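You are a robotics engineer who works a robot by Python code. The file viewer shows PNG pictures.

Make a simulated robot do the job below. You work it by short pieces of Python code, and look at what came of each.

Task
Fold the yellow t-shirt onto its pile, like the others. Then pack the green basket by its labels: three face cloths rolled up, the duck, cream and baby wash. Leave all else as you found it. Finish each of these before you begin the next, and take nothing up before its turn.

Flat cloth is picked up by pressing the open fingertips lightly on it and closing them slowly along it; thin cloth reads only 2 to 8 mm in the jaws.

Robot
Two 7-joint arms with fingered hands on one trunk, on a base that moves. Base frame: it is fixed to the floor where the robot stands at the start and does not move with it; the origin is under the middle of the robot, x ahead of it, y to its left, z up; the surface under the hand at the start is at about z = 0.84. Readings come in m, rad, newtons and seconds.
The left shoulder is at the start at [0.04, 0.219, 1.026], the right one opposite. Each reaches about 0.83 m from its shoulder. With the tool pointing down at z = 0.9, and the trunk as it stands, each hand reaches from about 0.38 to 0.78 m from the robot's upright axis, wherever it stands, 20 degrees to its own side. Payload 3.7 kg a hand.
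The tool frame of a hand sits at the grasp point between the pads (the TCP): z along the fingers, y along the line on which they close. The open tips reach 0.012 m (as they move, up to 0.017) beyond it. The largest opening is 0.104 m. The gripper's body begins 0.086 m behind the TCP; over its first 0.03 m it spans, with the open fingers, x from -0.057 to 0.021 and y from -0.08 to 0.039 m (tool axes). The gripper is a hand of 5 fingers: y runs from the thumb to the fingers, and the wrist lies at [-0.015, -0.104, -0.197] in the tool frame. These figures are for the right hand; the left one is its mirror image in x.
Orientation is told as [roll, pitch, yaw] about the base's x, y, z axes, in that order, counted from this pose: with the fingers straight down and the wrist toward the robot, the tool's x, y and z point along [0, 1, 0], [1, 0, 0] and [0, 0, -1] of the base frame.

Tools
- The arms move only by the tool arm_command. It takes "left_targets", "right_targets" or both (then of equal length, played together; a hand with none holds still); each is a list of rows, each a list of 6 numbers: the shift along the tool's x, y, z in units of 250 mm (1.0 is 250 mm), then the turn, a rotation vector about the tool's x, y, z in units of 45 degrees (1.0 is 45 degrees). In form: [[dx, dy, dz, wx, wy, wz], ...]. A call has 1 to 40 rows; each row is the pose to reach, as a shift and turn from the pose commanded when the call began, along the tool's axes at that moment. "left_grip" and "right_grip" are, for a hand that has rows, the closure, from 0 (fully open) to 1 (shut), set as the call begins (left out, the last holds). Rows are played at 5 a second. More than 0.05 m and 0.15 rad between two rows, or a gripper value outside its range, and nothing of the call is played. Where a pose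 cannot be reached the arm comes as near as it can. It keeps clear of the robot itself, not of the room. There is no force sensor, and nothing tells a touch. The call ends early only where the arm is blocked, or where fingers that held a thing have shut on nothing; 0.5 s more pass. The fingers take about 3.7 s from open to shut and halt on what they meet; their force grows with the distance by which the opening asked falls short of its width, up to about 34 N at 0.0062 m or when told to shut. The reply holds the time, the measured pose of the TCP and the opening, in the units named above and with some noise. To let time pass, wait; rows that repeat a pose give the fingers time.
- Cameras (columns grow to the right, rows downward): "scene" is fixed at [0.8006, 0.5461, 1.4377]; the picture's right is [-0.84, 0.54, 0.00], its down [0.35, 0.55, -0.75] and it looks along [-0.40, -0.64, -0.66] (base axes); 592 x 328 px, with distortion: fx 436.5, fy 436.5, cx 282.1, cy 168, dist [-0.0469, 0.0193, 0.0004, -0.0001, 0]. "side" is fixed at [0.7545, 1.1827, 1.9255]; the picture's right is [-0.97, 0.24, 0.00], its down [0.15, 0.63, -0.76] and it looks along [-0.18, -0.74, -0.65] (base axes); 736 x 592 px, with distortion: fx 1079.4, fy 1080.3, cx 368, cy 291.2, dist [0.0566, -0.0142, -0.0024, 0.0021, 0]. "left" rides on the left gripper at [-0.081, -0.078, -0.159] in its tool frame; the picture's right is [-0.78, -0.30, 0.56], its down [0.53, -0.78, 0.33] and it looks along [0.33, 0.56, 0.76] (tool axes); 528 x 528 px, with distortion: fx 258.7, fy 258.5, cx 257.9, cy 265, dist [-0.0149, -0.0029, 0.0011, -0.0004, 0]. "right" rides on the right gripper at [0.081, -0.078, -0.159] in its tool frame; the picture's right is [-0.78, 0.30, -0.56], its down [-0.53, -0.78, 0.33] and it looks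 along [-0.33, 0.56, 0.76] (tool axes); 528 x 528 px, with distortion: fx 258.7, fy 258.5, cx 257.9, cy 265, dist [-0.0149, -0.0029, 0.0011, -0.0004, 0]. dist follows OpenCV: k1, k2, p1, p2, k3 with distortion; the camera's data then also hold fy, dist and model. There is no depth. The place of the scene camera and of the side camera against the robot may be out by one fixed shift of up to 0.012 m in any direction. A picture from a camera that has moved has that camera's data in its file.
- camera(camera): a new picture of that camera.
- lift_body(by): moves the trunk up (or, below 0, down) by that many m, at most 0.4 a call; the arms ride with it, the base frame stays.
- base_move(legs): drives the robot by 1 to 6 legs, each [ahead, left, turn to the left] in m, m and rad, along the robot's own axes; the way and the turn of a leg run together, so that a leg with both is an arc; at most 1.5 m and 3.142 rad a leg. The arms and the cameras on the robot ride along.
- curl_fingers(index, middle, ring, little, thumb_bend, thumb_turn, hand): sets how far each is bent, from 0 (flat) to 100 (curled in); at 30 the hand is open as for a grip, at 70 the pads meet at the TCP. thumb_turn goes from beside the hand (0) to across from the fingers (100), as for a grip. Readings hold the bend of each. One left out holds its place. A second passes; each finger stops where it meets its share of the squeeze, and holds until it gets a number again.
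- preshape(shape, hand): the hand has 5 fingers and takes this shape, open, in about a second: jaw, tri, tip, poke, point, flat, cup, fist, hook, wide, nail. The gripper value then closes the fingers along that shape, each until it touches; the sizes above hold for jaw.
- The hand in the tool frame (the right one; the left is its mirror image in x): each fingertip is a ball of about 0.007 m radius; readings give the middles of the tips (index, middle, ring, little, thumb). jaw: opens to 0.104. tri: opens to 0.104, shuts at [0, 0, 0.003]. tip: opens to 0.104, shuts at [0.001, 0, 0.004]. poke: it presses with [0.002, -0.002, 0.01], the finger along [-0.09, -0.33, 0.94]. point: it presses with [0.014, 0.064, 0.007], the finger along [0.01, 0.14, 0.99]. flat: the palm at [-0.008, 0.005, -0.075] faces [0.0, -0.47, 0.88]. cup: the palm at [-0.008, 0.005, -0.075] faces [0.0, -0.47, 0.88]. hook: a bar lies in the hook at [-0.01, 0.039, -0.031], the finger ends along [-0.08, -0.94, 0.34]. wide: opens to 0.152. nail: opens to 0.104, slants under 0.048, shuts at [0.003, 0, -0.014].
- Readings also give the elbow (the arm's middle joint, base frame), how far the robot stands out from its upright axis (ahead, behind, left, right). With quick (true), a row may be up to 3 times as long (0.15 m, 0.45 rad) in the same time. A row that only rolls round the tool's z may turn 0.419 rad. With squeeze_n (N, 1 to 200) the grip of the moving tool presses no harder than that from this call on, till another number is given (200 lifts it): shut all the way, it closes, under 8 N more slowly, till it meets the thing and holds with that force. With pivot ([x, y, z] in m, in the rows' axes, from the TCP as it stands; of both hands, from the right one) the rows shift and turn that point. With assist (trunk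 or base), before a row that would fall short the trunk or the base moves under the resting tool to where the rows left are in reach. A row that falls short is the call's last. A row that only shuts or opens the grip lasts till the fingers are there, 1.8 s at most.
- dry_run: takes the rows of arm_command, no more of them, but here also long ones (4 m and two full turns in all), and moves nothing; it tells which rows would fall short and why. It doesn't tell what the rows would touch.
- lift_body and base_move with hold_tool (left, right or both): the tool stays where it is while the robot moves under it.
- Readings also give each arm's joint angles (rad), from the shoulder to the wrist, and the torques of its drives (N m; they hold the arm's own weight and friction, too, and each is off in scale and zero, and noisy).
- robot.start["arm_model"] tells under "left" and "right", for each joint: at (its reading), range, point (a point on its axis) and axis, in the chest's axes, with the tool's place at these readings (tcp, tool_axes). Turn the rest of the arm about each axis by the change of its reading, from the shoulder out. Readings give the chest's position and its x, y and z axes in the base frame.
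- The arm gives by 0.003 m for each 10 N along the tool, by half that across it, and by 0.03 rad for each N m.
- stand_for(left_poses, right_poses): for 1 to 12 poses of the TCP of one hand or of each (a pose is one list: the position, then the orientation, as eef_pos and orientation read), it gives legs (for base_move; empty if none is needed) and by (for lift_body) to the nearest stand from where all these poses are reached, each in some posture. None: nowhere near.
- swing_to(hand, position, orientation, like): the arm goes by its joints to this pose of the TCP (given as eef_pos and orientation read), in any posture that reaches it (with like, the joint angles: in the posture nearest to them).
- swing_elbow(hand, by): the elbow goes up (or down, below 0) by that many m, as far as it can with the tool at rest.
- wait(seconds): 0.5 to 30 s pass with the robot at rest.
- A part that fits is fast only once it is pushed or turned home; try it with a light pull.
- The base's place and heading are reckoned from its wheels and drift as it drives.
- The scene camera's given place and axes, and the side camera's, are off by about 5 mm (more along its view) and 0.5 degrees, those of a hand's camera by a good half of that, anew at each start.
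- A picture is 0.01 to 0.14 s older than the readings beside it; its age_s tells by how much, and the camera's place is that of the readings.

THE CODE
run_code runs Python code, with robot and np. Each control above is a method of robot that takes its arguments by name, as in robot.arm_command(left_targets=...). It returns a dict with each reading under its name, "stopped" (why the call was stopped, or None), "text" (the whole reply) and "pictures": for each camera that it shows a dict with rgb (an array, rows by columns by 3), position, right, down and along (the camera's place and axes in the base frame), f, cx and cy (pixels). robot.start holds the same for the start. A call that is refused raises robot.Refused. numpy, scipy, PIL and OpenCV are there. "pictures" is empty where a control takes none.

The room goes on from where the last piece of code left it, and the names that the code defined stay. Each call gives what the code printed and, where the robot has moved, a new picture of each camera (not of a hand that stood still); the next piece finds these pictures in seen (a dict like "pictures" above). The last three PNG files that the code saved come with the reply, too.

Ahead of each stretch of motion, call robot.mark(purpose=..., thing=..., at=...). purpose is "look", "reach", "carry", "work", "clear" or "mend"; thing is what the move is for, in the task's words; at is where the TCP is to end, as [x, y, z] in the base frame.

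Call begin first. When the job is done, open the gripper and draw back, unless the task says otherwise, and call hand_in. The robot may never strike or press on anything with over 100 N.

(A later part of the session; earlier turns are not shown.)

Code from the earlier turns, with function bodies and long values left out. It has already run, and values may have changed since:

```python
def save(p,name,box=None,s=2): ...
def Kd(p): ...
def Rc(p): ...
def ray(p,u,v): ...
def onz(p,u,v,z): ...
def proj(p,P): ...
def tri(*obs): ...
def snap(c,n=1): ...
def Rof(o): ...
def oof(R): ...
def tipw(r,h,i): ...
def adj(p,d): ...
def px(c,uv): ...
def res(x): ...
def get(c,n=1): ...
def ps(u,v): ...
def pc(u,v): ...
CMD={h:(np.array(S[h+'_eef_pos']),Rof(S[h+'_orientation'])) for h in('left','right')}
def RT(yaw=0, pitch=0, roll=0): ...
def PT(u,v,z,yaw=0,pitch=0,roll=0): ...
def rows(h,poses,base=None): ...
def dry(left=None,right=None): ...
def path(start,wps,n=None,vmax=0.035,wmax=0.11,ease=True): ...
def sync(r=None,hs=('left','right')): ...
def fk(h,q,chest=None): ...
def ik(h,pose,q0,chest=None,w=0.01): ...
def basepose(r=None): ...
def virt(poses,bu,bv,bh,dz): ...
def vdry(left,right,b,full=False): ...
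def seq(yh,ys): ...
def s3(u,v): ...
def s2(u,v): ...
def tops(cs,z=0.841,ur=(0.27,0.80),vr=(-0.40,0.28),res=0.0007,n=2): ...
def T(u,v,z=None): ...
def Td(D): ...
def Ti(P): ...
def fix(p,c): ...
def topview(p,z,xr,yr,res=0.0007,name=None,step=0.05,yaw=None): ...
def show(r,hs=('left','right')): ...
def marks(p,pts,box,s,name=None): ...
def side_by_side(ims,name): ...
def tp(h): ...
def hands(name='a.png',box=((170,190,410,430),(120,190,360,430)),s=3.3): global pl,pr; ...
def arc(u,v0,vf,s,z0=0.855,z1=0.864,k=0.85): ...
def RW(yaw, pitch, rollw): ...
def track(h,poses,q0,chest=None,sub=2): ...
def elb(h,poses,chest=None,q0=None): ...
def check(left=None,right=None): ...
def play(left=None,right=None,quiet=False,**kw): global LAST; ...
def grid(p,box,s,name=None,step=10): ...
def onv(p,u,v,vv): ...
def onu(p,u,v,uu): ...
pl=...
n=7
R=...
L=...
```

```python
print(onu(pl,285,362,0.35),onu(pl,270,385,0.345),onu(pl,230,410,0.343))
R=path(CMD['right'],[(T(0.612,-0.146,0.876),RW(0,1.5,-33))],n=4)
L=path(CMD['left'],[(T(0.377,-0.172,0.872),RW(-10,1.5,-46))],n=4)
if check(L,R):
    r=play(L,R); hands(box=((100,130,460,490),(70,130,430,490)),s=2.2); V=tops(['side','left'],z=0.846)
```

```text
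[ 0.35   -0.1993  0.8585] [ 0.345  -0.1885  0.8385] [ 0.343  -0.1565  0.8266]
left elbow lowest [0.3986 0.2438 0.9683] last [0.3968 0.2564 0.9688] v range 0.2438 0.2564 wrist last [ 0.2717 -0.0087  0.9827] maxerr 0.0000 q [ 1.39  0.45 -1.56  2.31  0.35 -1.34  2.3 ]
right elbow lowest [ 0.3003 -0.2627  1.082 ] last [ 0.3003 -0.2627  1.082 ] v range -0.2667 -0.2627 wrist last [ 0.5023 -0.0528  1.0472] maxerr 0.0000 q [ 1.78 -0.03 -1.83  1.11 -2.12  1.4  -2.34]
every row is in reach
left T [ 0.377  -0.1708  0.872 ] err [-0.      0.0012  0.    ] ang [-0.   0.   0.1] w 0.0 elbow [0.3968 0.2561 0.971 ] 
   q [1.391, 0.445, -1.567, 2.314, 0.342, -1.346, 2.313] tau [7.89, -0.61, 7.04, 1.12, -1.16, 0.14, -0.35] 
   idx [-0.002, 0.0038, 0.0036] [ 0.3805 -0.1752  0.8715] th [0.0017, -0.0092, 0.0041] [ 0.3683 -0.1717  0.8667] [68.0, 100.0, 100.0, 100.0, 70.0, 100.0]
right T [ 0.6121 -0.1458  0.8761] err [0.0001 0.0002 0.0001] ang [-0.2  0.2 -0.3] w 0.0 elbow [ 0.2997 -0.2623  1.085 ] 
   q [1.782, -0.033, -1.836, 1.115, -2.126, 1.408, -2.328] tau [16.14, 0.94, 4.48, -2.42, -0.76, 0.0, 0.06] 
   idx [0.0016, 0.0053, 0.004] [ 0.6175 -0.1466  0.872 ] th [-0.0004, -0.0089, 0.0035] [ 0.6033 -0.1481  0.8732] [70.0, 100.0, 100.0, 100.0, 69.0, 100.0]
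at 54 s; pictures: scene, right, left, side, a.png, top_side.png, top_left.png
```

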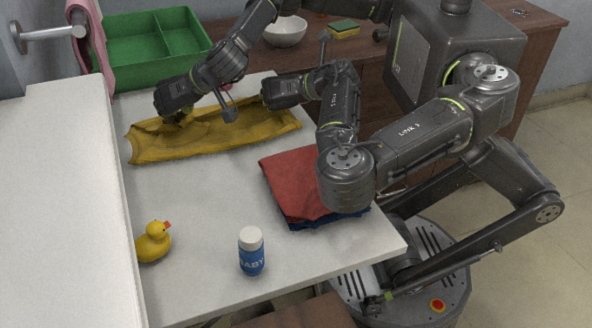

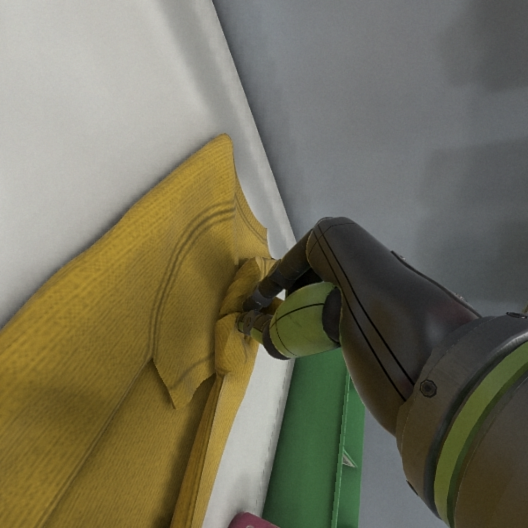

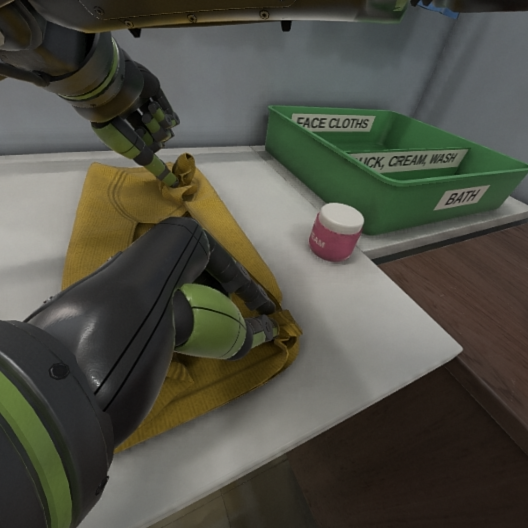

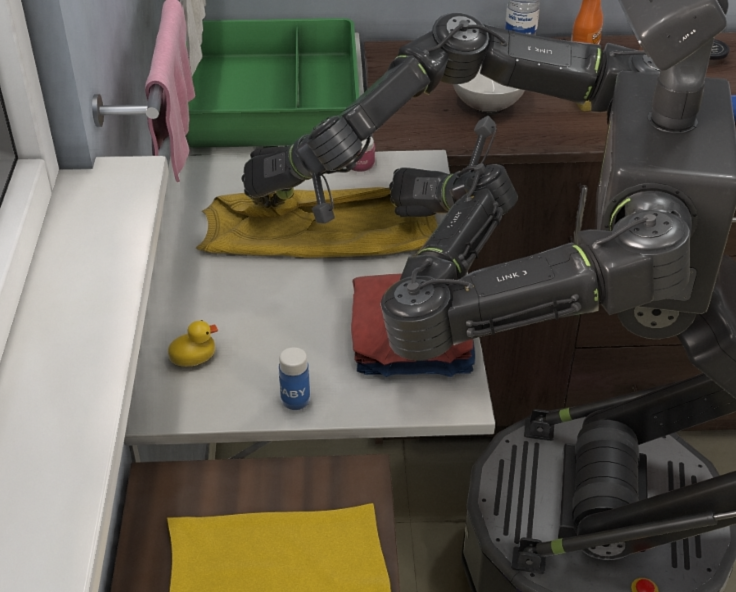

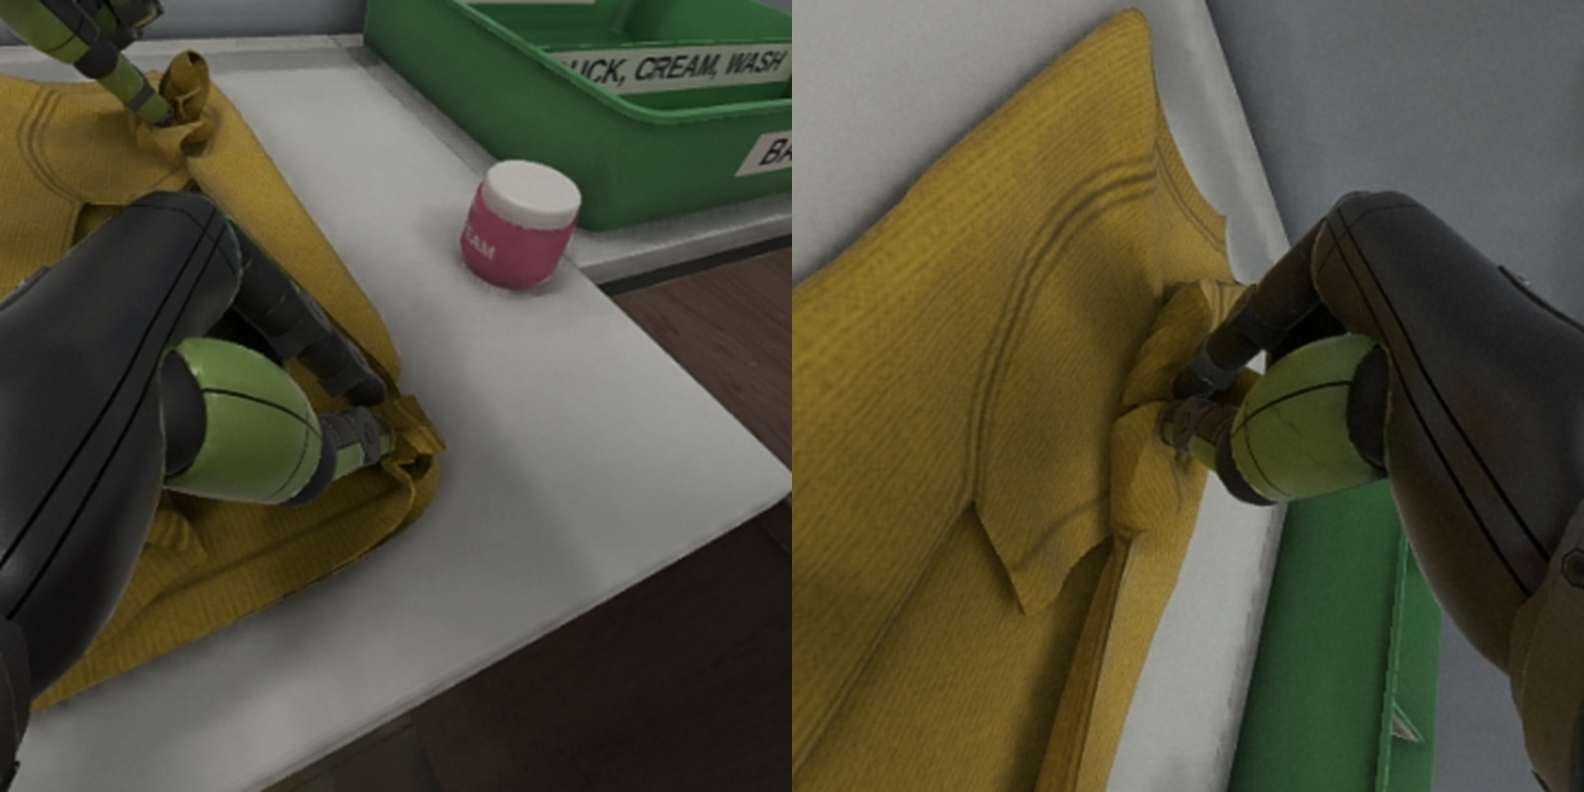

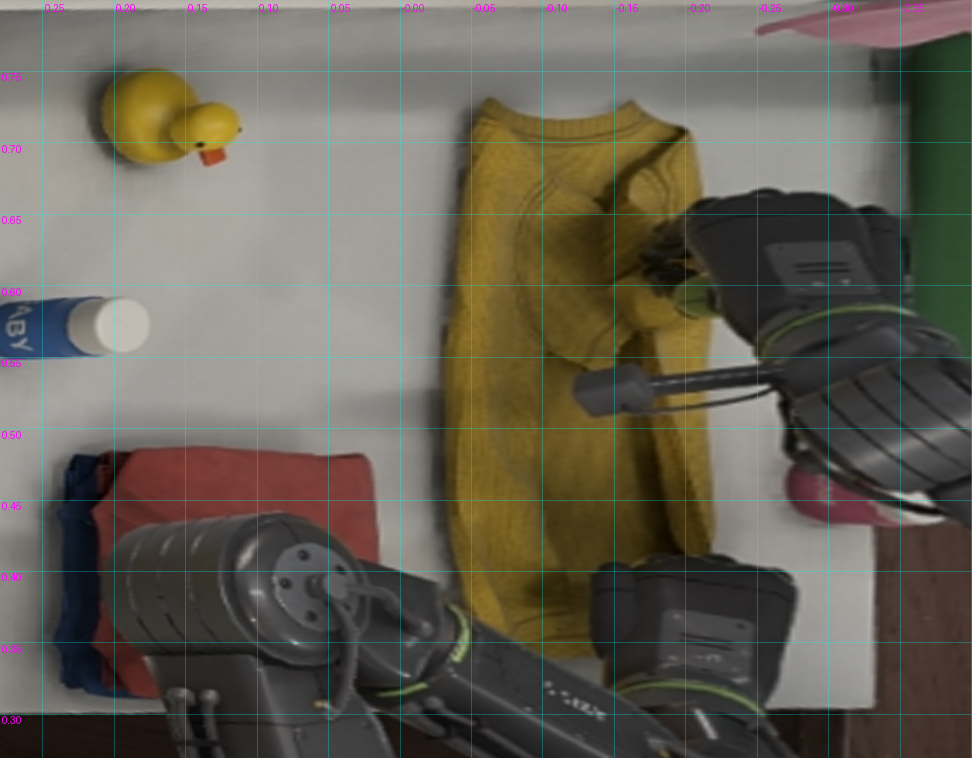

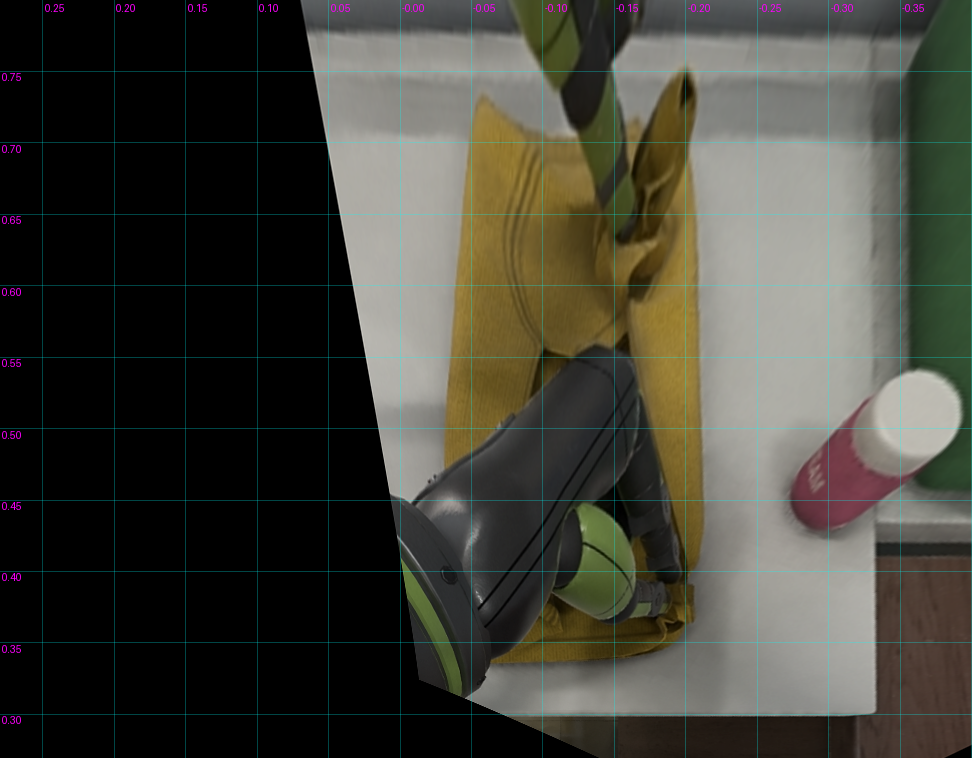

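```python
r=play(path(CMD['left'],[(T(0.376,-0.165,0.871),RW(-10,1.5,-44))],n=2),path(CMD['right'],[(T(0.612,-0.141,0.876),RW(0,1.5,-33))],n=2),quiet=True)
robot.mark(purpose='work',thing='yellow t-shirt, smooth the right flap',at=list(T(0.605,-0.21,0.885)))
L=[CMD['left']]*3+path(CMD['left'],[(T(0.374,-0.175,0.895),RW(-5,1.5,-30)),(T(0.37,-0.222,0.89),RW(0,1.5,-12))],n=9)
R=[CMD['right']]*3+path(CMD['right'],[(T(0.61,-0.16,0.91),RW(0,1.5,-18)),(T(0.605,-0.21,0.895),RW(0,1.5,0))],n=9)
if check(L,R):
    r=play(L,R,left_grip=0.78,right_grip=0.74); hands(box=((170,190,410,430),(120,190,360,430))); V=tops(['side'],z=0.85)
    save(get('scene',2),'b.png',box=(110,60,330,190),s=6)
```

```text
left elbow lowest [0.3972 0.2589 0.9763] last [0.385  0.0984 1.0635] v range 0.0984 0.2589 wrist last [ 0.2605 -0.167   1.077 ] maxerr 0.0000 q [ 1.69 -0.06 -1.5   1.79  1.01 -1.76  2.07]
right elbow lowest [ 0.2583 -0.3933  1.0497] last [ 0.2583 -0.3933  1.0497] v range -0.3933 -0.2619 wrist last [ 0.4954 -0.2251  1.0894] maxerr 0.0000 q [ 1.65  0.41 -1.48  1.31 -1.97  1.19 -2.4 ]
every row is in reach
left T [ 0.3698 -0.2211  0.8897] err [-0.0002  0.0009 -0.0003] ang [ 0.   0.1 -0.1] w 0.0244 elbow [0.3838 0.101  1.0721] 
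   q [1.716, -0.051, -1.517, 1.803, 1.037, -1.742, 2.087] tau [7.99, 2.01, 7.63, -0.45, -0.97, -0.15, -0.25] 
   idx [0.0004, 0.0185, 0.0037] [ 0.3884 -0.2214  0.8864] th [0.0001, -0.0205, 0.003] [ 0.3494 -0.2217  0.8863] [60.0, 93.0, 95.0, 96.0, 61.0, 100.0]
right T [ 0.6052 -0.2101  0.8956] err [ 0.0002 -0.0001  0.0006] ang [-0.1 -0.1 -0.1] w 0.0274 elbow [ 0.2575 -0.3936  1.0529] 
   q [1.658, 0.408, -1.494, 1.318, -1.969, 1.185, -2.388] tau [16.69, -0.12, 5.59, -0.71, -0.52, -0.46, 0.09] 
   idx [0.0, 0.0213, 0.0042] [ 0.6266 -0.2102  0.892 ] th [-0.0001, -0.022, 0.0031] [ 0.5833 -0.2102  0.8919] [59.0, 93.0, 95.0, 96.0, 61.0, 100.0]
at 59 s; pictures: scene, right, left, side, a.png, top_side.png, b.png
```

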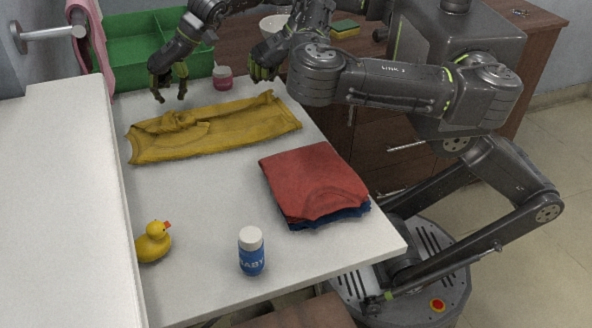

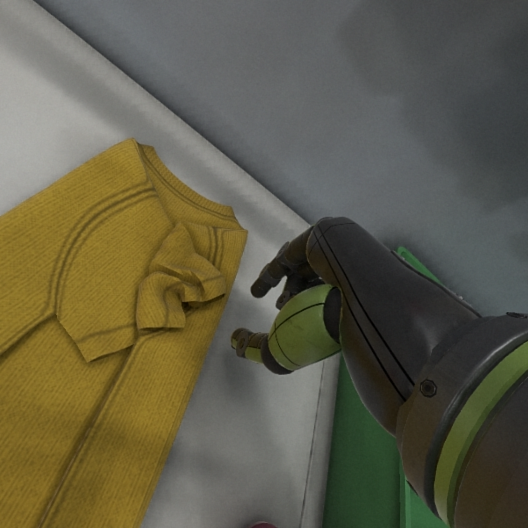

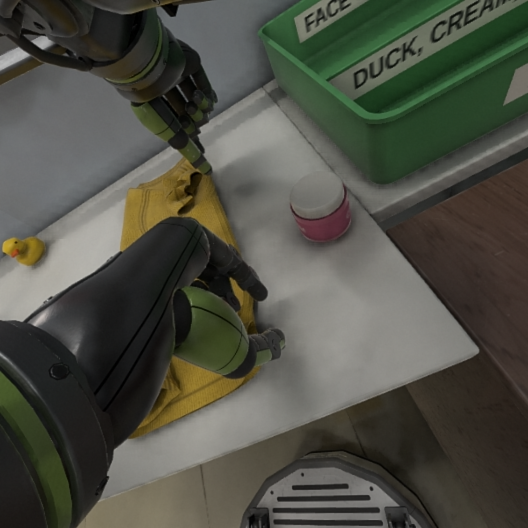

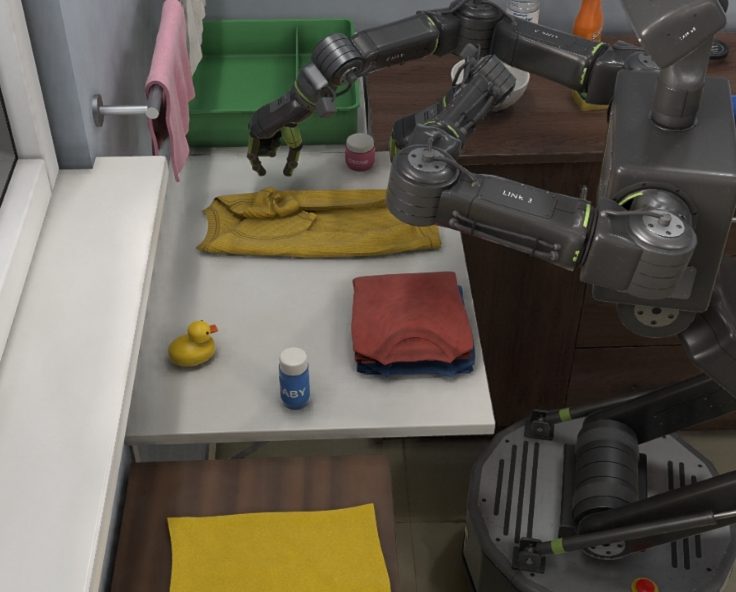

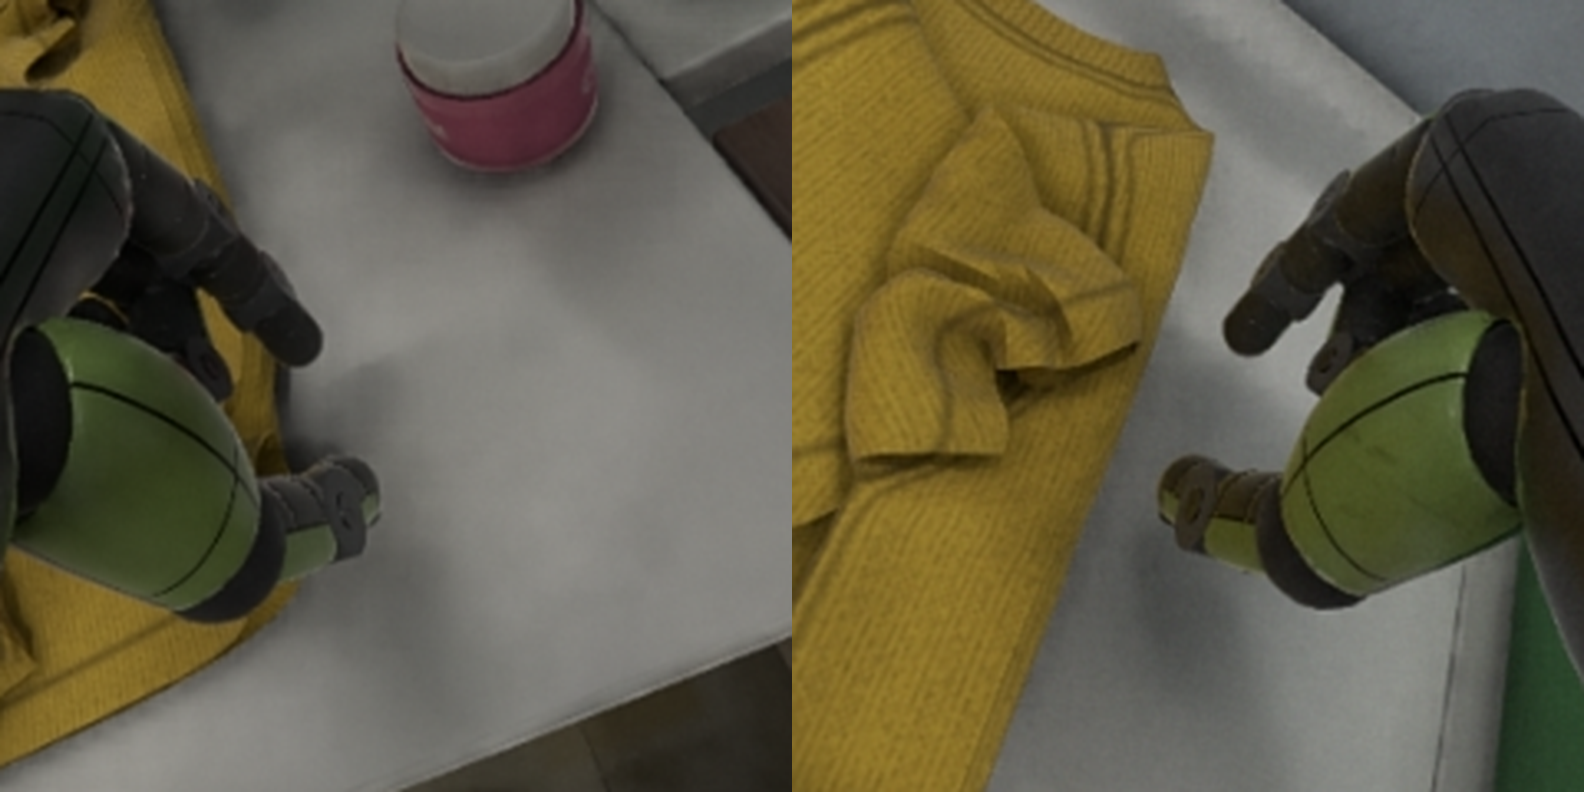

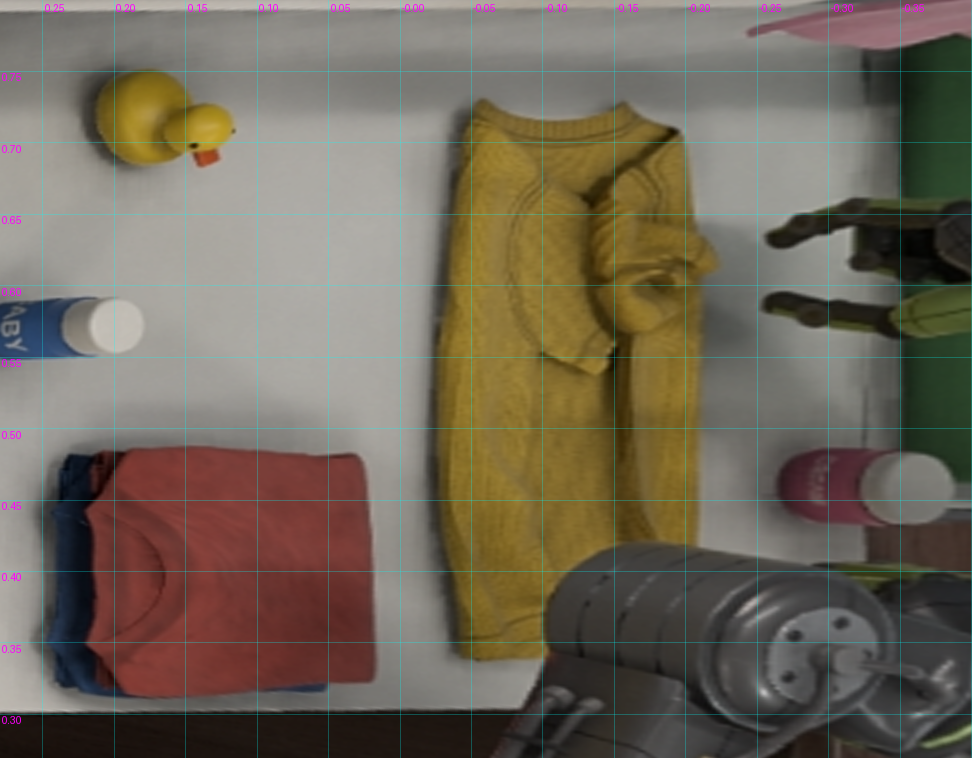

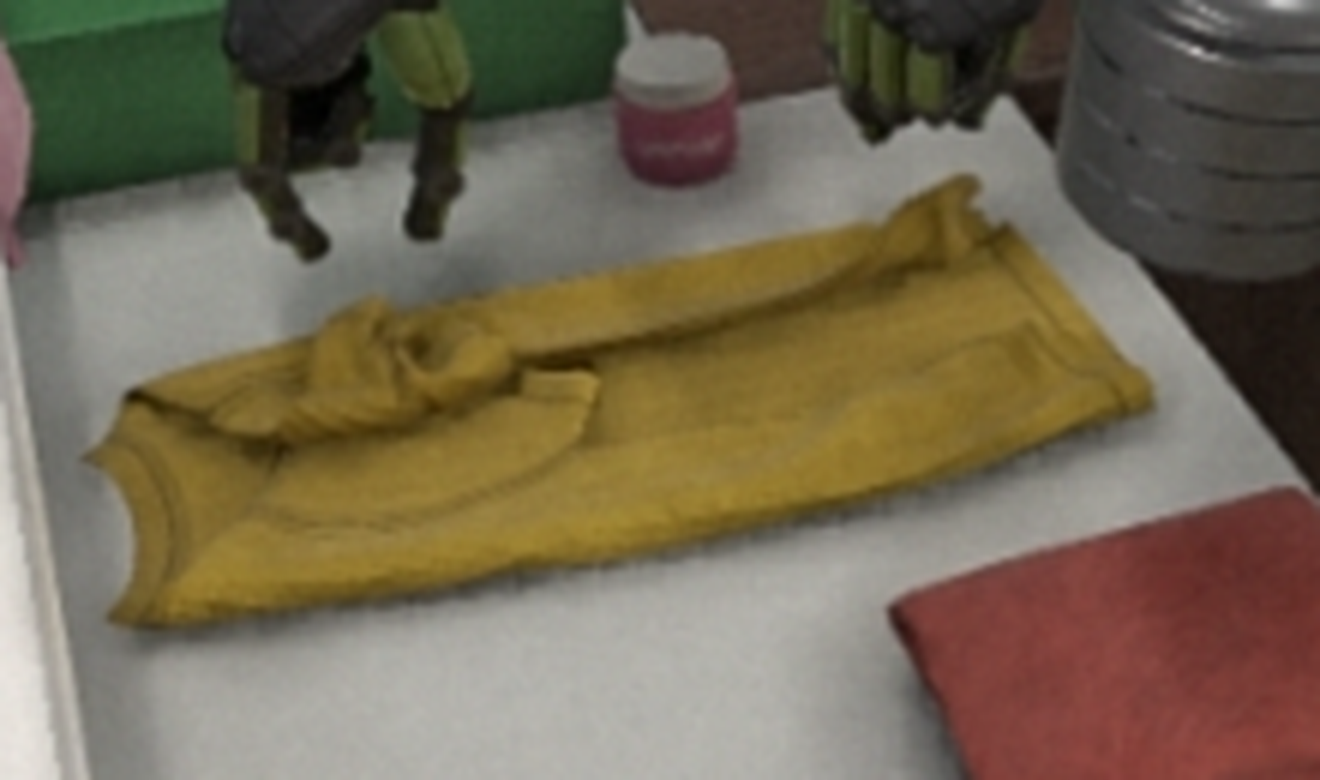

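```python
L=path(CMD['left'],[(T(0.372,-0.224,0.868),RW(0,1.5,-8))],n=4)
R=path(CMD['right'],[PT(0.603,-0.228,0.867,0,1.5)],n=4)
r=play(L,R,left_grip=0.84,right_grip=0.83,quiet=True)
L=path(CMD['left'],[(T(0.372,-0.19,0.866),RW(0,1.5,-8)),(T(0.370,-0.165,0.863),RW(0,1.5,-8)),(T(0.366,-0.125,0.863),RW(0,1.5,-8)),(T(0.366,-0.10,0.89),RW(0,1.5,-8))],n=16)
R=path(CMD['right'],[PT(0.603,-0.19,0.865,0,1.5),PT(0.604,-0.12,0.864,0,1.5),PT(0.608,-0.065,0.866,0,1.5),PT(0.608,-0.05,0.895,0,1.5)],n=16)
if check(L,R):
    r=play(L,R); hands(box=((100,130,460,490),(70,130,430,490)),s=2.2); V=tops(['side'],z=0.846)
    save(get('scene',2),'b.png',box=(110,60,330,190),s=6)
```

```text
left elbow lowest [0.3931 0.136  1.0801] last [0.3968 0.1991 1.0962] v range 0.0927 0.1991 wrist last [ 0.2564 -0.0581  1.0804] maxerr 0.0001 q [ 1.8   0.27 -1.56  2.19  1.16 -1.76  2.15]
right elbow lowest [ 0.2544 -0.4018  1.036 ] last [ 0.3015 -0.2804  1.0579] v range -0.4018 -0.2804 wrist last [ 0.4983 -0.0651  1.0894] maxerr 0.0001 q [ 1.68  0.02 -1.51  1.13 -2.04  1.26 -2.19]
every row is in reach
left T [ 0.3659 -0.0987  0.8901] err [-0.0001  0.0013  0.0001] ang [-0.2 -0.1 -0.1] w 0.0163 elbow [0.3922 0.2003 1.1142] 
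   q [1.862, 0.262, -1.604, 2.194, 1.189, -1.71, 2.18] tau [7.55, 0.55, 6.92, -1.74, -0.79, -0.3, -0.26] 
   idx [-0.0007, 0.0153, 0.0042] [ 0.3813 -0.1     0.8865] th [-0.0005, -0.0167, 0.0024] [ 0.3493 -0.0996  0.8873] [63.0, 93.0, 95.0, 96.0, 64.0, 100.0]
right T [ 0.6081 -0.0484  0.8949] err [ 0.0001  0.0016 -0.0001] ang [-0.1  0.  -0. ] w 0.0163 elbow [ 0.3012 -0.2802  1.061 ] 
   q [1.681, 0.023, -1.517, 1.147, -2.039, 1.262, -2.173] tau [16.32, 0.57, 5.39, -0.84, -0.59, -0.37, 0.08] 
   idx [0.001, 0.0153, 0.0037] [ 0.6234 -0.0474  0.8916] th [-0.0002, -0.0169, 0.0036] [ 0.5913 -0.0486  0.8909] [63.0, 93.0, 95.0, 96.0, 64.0, 100.0]
at 65 s; pictures: scene, right, left, side, a.png, top_side.png, b.png
```

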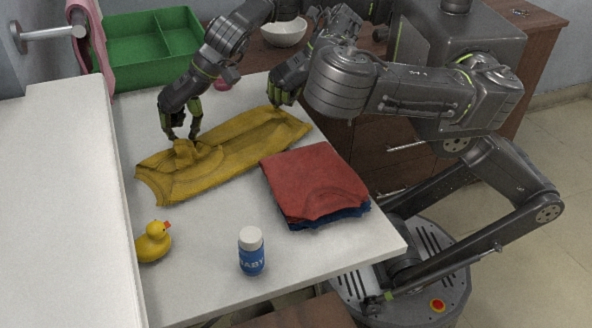

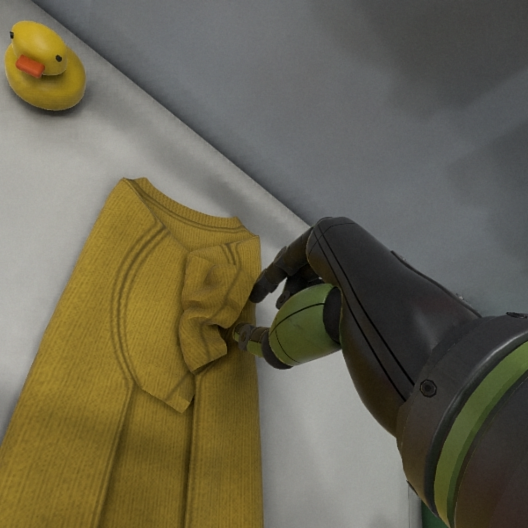

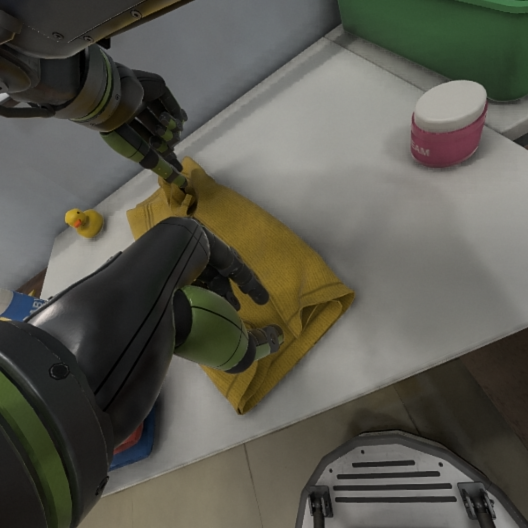

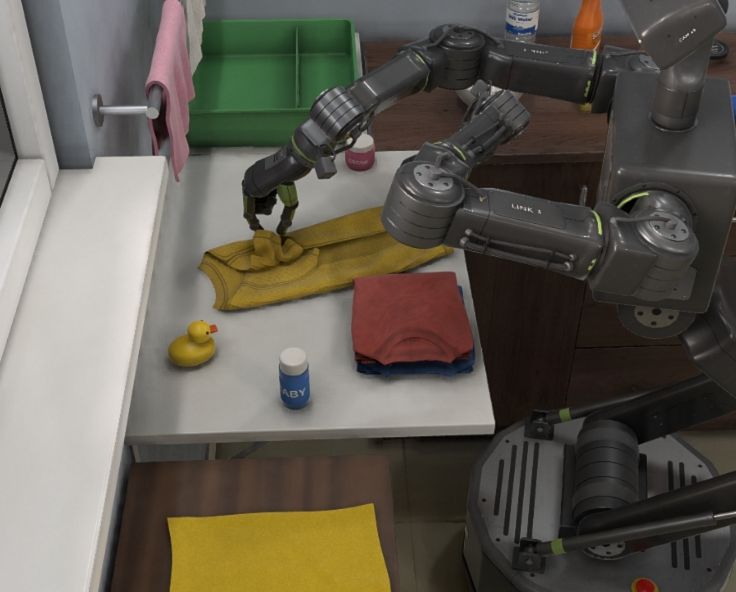

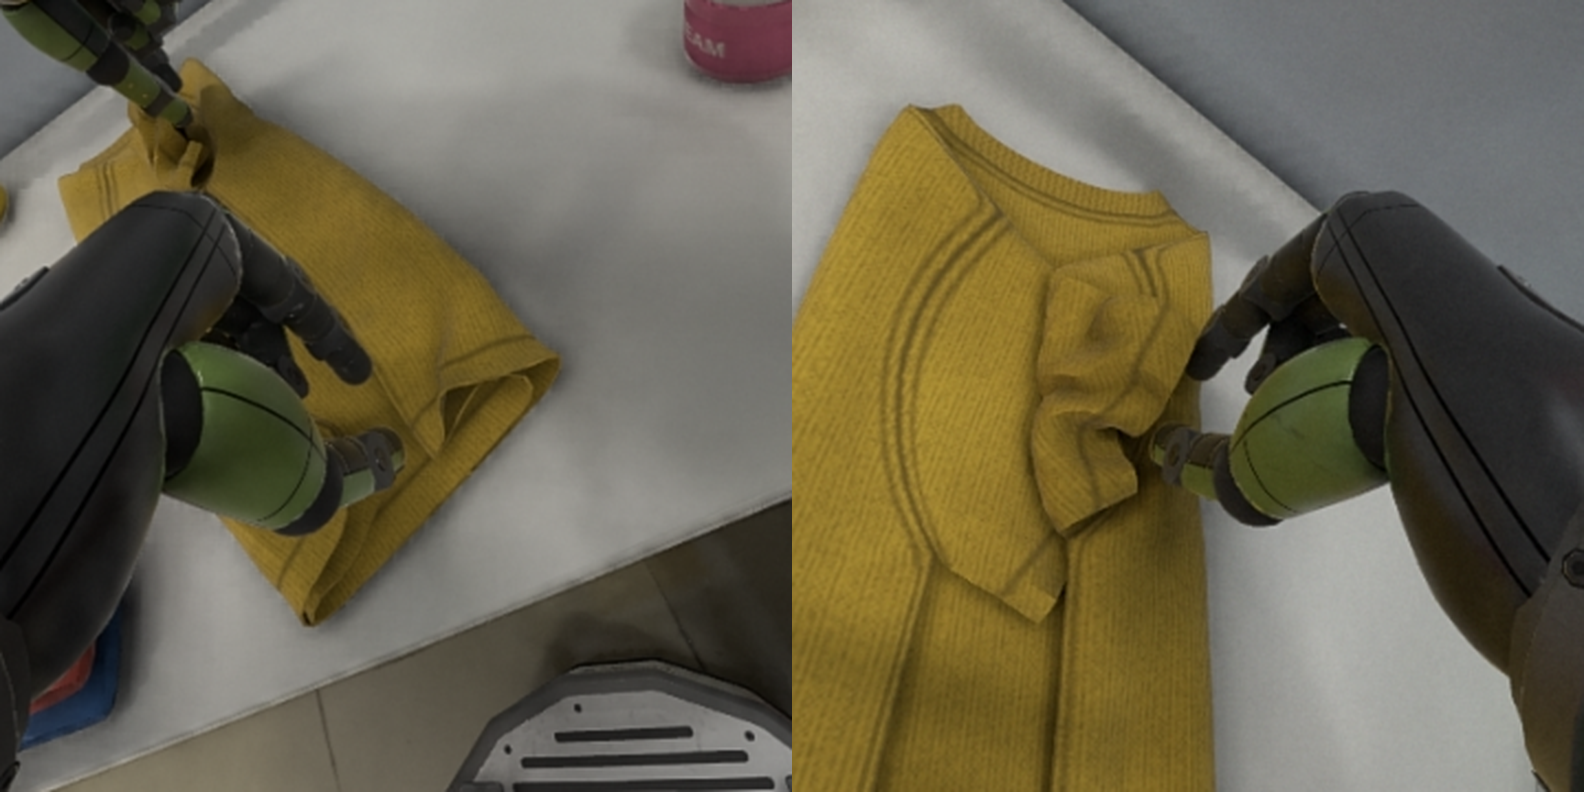

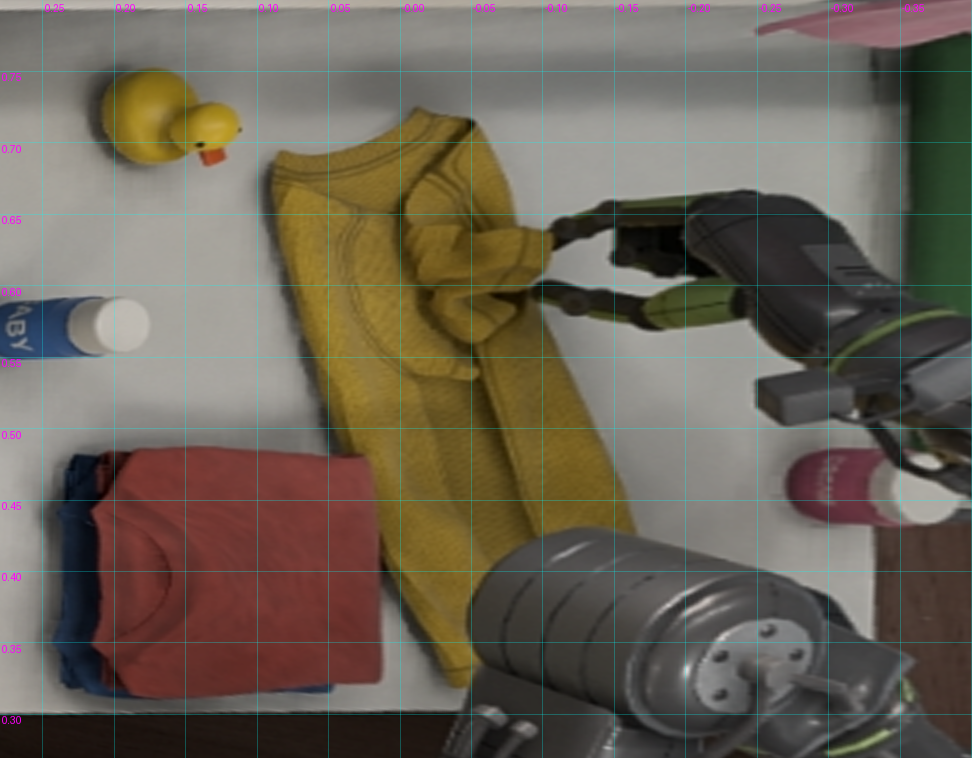

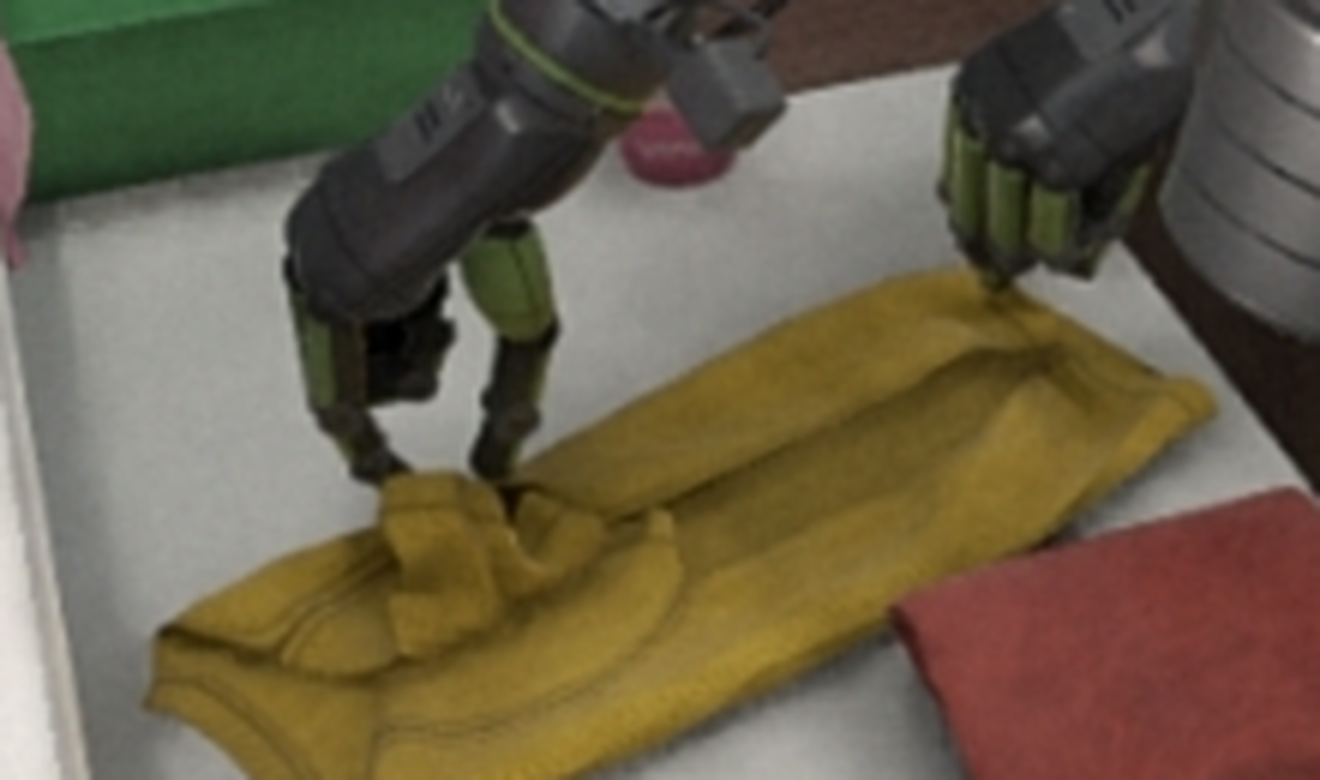

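```python
sd=get('side',3); sc=get('scene',3); pr=get('right',2); pl=get('left',2)
side_by_side([grid(sd,(220,205,330,295),7),grid(sc,(150,115,240,185),9)],'a.png')
side_by_side([grid(pr,(150,220,290,400),4.5),grid(pl,(130,130,250,250),6.5)],'b.png')
```

```text
at 65 s; pictures: a.png, b.png
```

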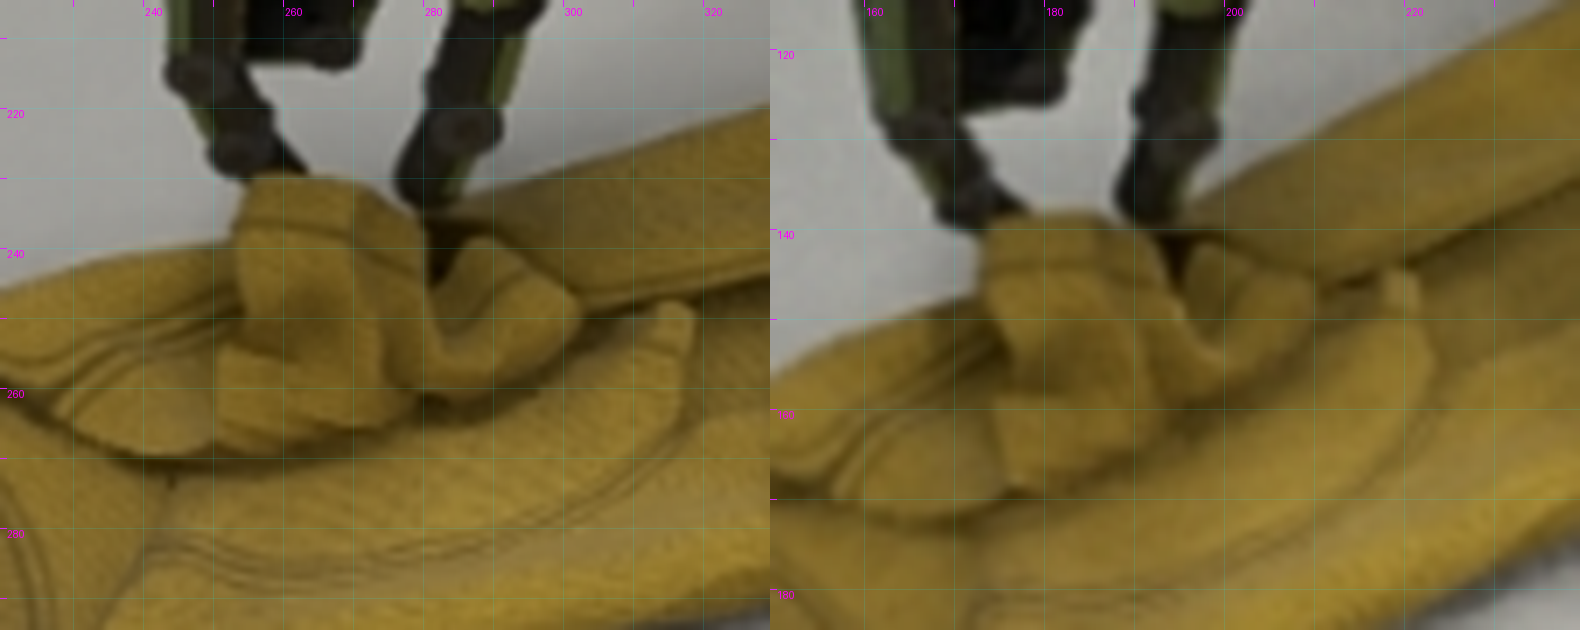

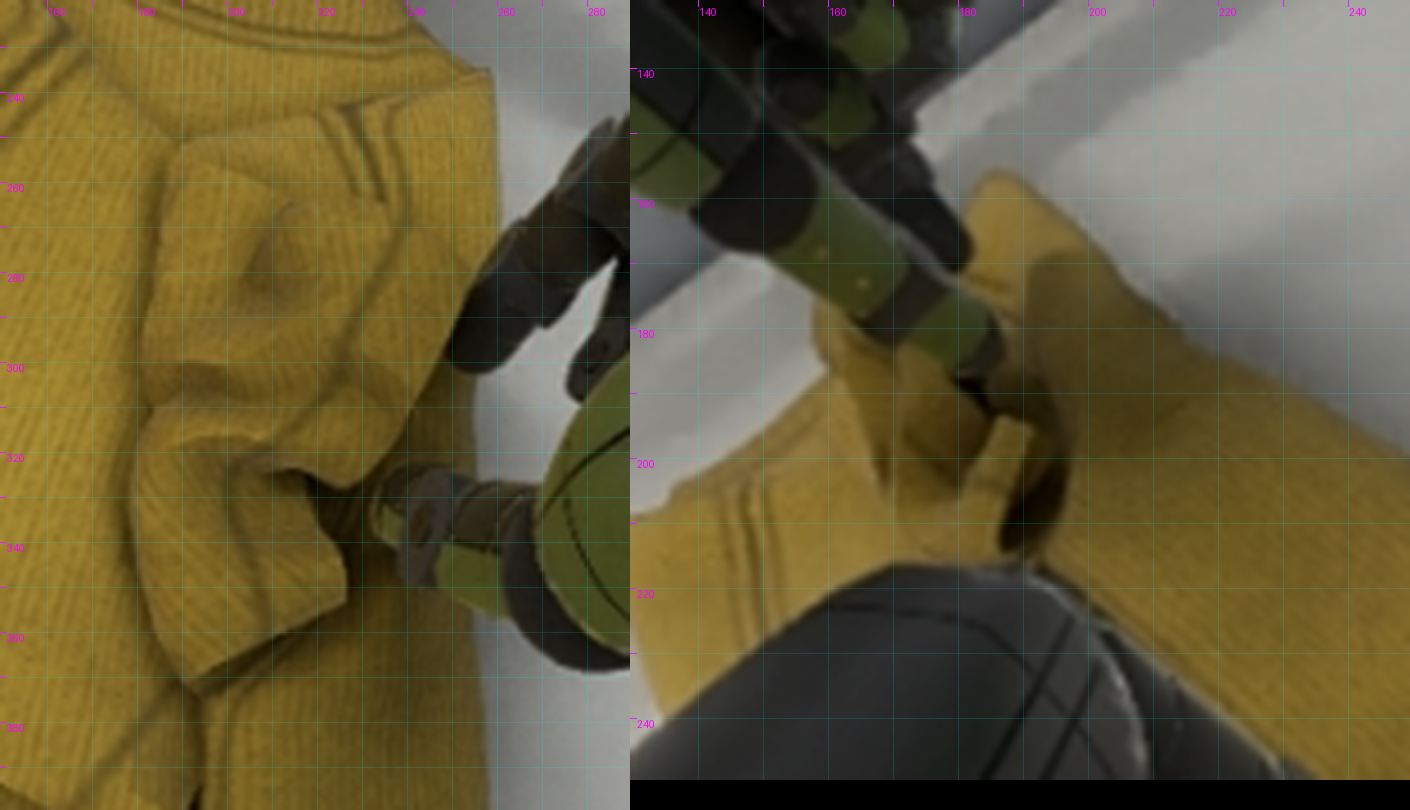

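```python
def T3(*o):
    P,e=tri(*o); return Ti(P),e
print('tip',T3((sd,255,230),(sc,174.5,139),(pr,254,282)))
print('tip2',T3((sd,271,231),(sc,186,138.5),(pr,242,312)))
print('inner corner',T3((sd,288,238.5),(sc,198,141.5),(pr,226,352),(pl,189,194)))
print('armpit',T3((sd,302,250),(sc,210,147),(pr,194,372),(pl,188,213)))
print('top bend',T3((sd,228,264),(sc,157,169),(pr,190,252)))
print('left sleeve inner',T3((sd,318,249),(sc,221,144.5),(pr,183,413)))
side_by_side([topview(pr,0.845,(0.28,0.76),(-0.22,0.14),res=0.0006),topview(pl,0.845,(0.28,0.76),(-0.22,0.14),res=0.0006),topview(sc,0.845,(0.28,0.76),(-0.22,0.14),res=0.0006)],'a.png')
```

```text
tip (array([ 0.6303, -0.0413,  0.8947]), [0.0022, 0.0017, 0.0008])
tip2 (array([ 0.6061, -0.0435,  0.8891]), [0.002, 0.0006, 0.0014])
inner corner (array([ 0.5803, -0.0488,  0.8704]), [0.0019, 0.0008, 0.0024, 0.0015])
armpit (array([ 0.5595, -0.035 ,  0.8598]), [0.002, 0.0003, 0.0019, 0.0011])
top bend (array([ 6.684e-01, -8.000e-04,  8.527e-01]), [0.0092, 0.0108, 0.02])
left sleeve inner (array([ 0.5337, -0.0431,  0.853 ]), [0.0015, 0.0006, 0.0013])
at 65 s; pictures: a.png
```

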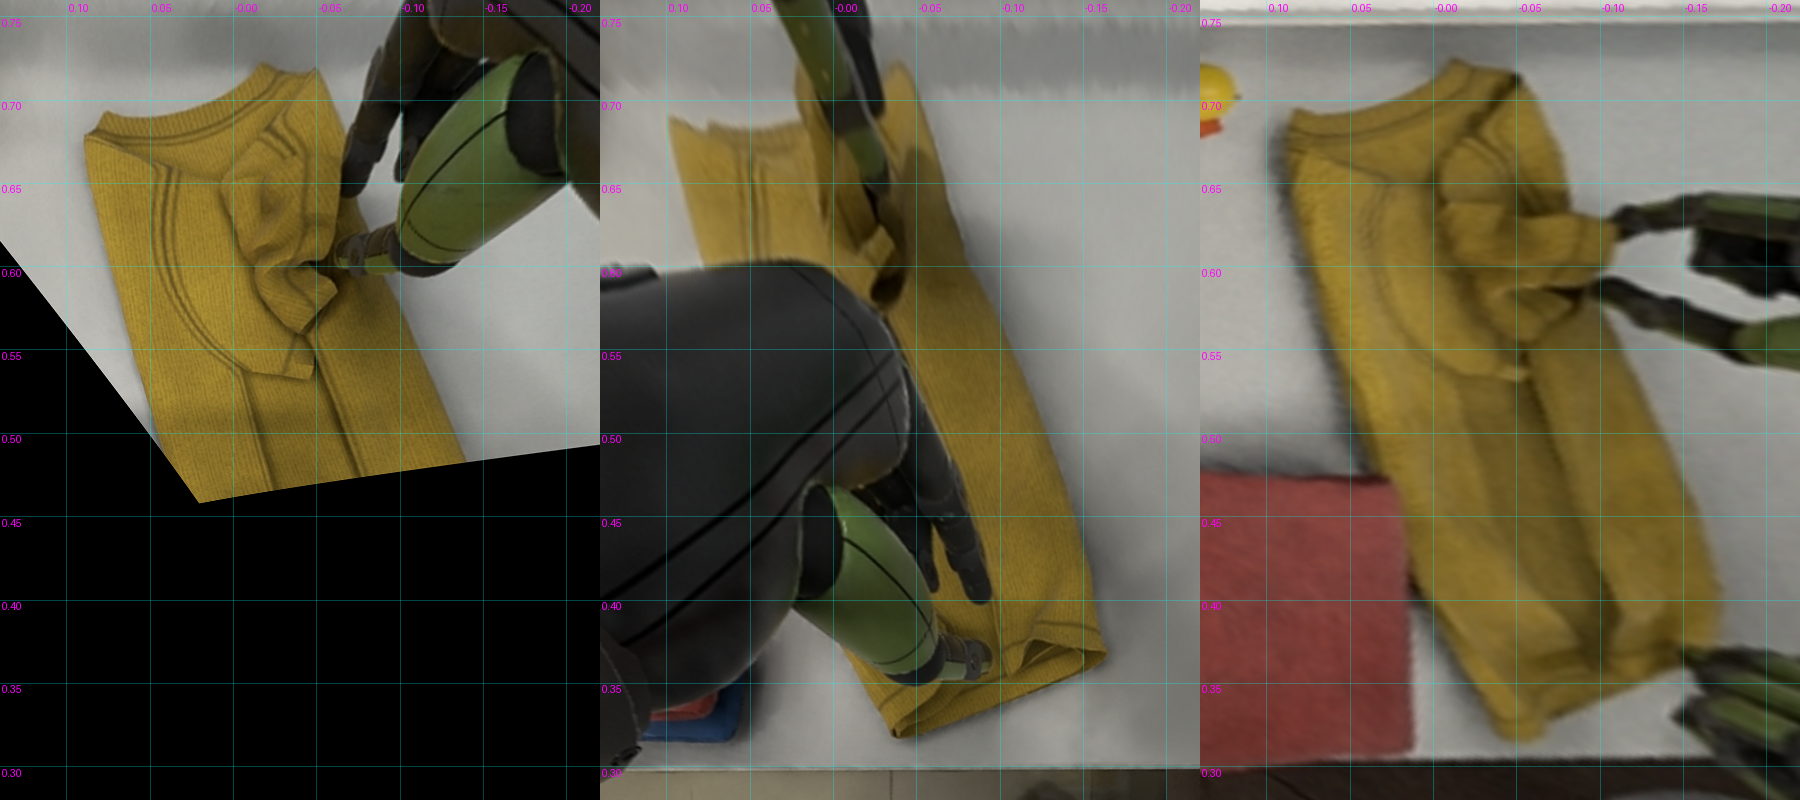

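```python
R=path(CMD['right'],[PT(0.611,-0.035,0.889,5,1.5),PT(0.607,0.0,0.884,10,1.5),PT(0.60,0.03,0.878,15,1.5)],n=9)
if check(None,R):
    r=play(None,R); pr=get('right',1)
    side_by_side([marks(pr,[],(100,180,340,420),3.3),marks(get('scene',2),[],(120,110,250,230),6.6)],'a.png')
```

```text
right elbow lowest [ 0.3079 -0.235   1.0463] last [ 0.3079 -0.235   1.0463] v range -0.2789 -0.235 wrist last [ 0.498  -0.0129  1.0724] maxerr 0.0000 q [ 1.64 -0.12 -1.5   1.03 -1.99  1.14 -2.39]
every row is in reach
right T [0.6003 0.0308 0.8781] err [0.0003 0.0008 0.0001] ang [-0.1  0.1  0.1] w 0.0163 elbow [ 0.3079 -0.2353  1.0489] 
   q [1.642, -0.12, -1.504, 1.035, -1.981, 1.14, -2.389] tau [15.88, 1.29, 4.77, -0.25, -0.47, -0.42, 0.06] 
   idx [0.001, 0.0153, 0.0037] [0.6149 0.0357 0.8748] th [-0.0002, -0.0169, 0.0036] [0.5842 0.0262 0.8741] [63.0, 93.0, 95.0, 96.0, 64.0, 100.0]
at 68 s; pictures: scene, right, side, a.png
```

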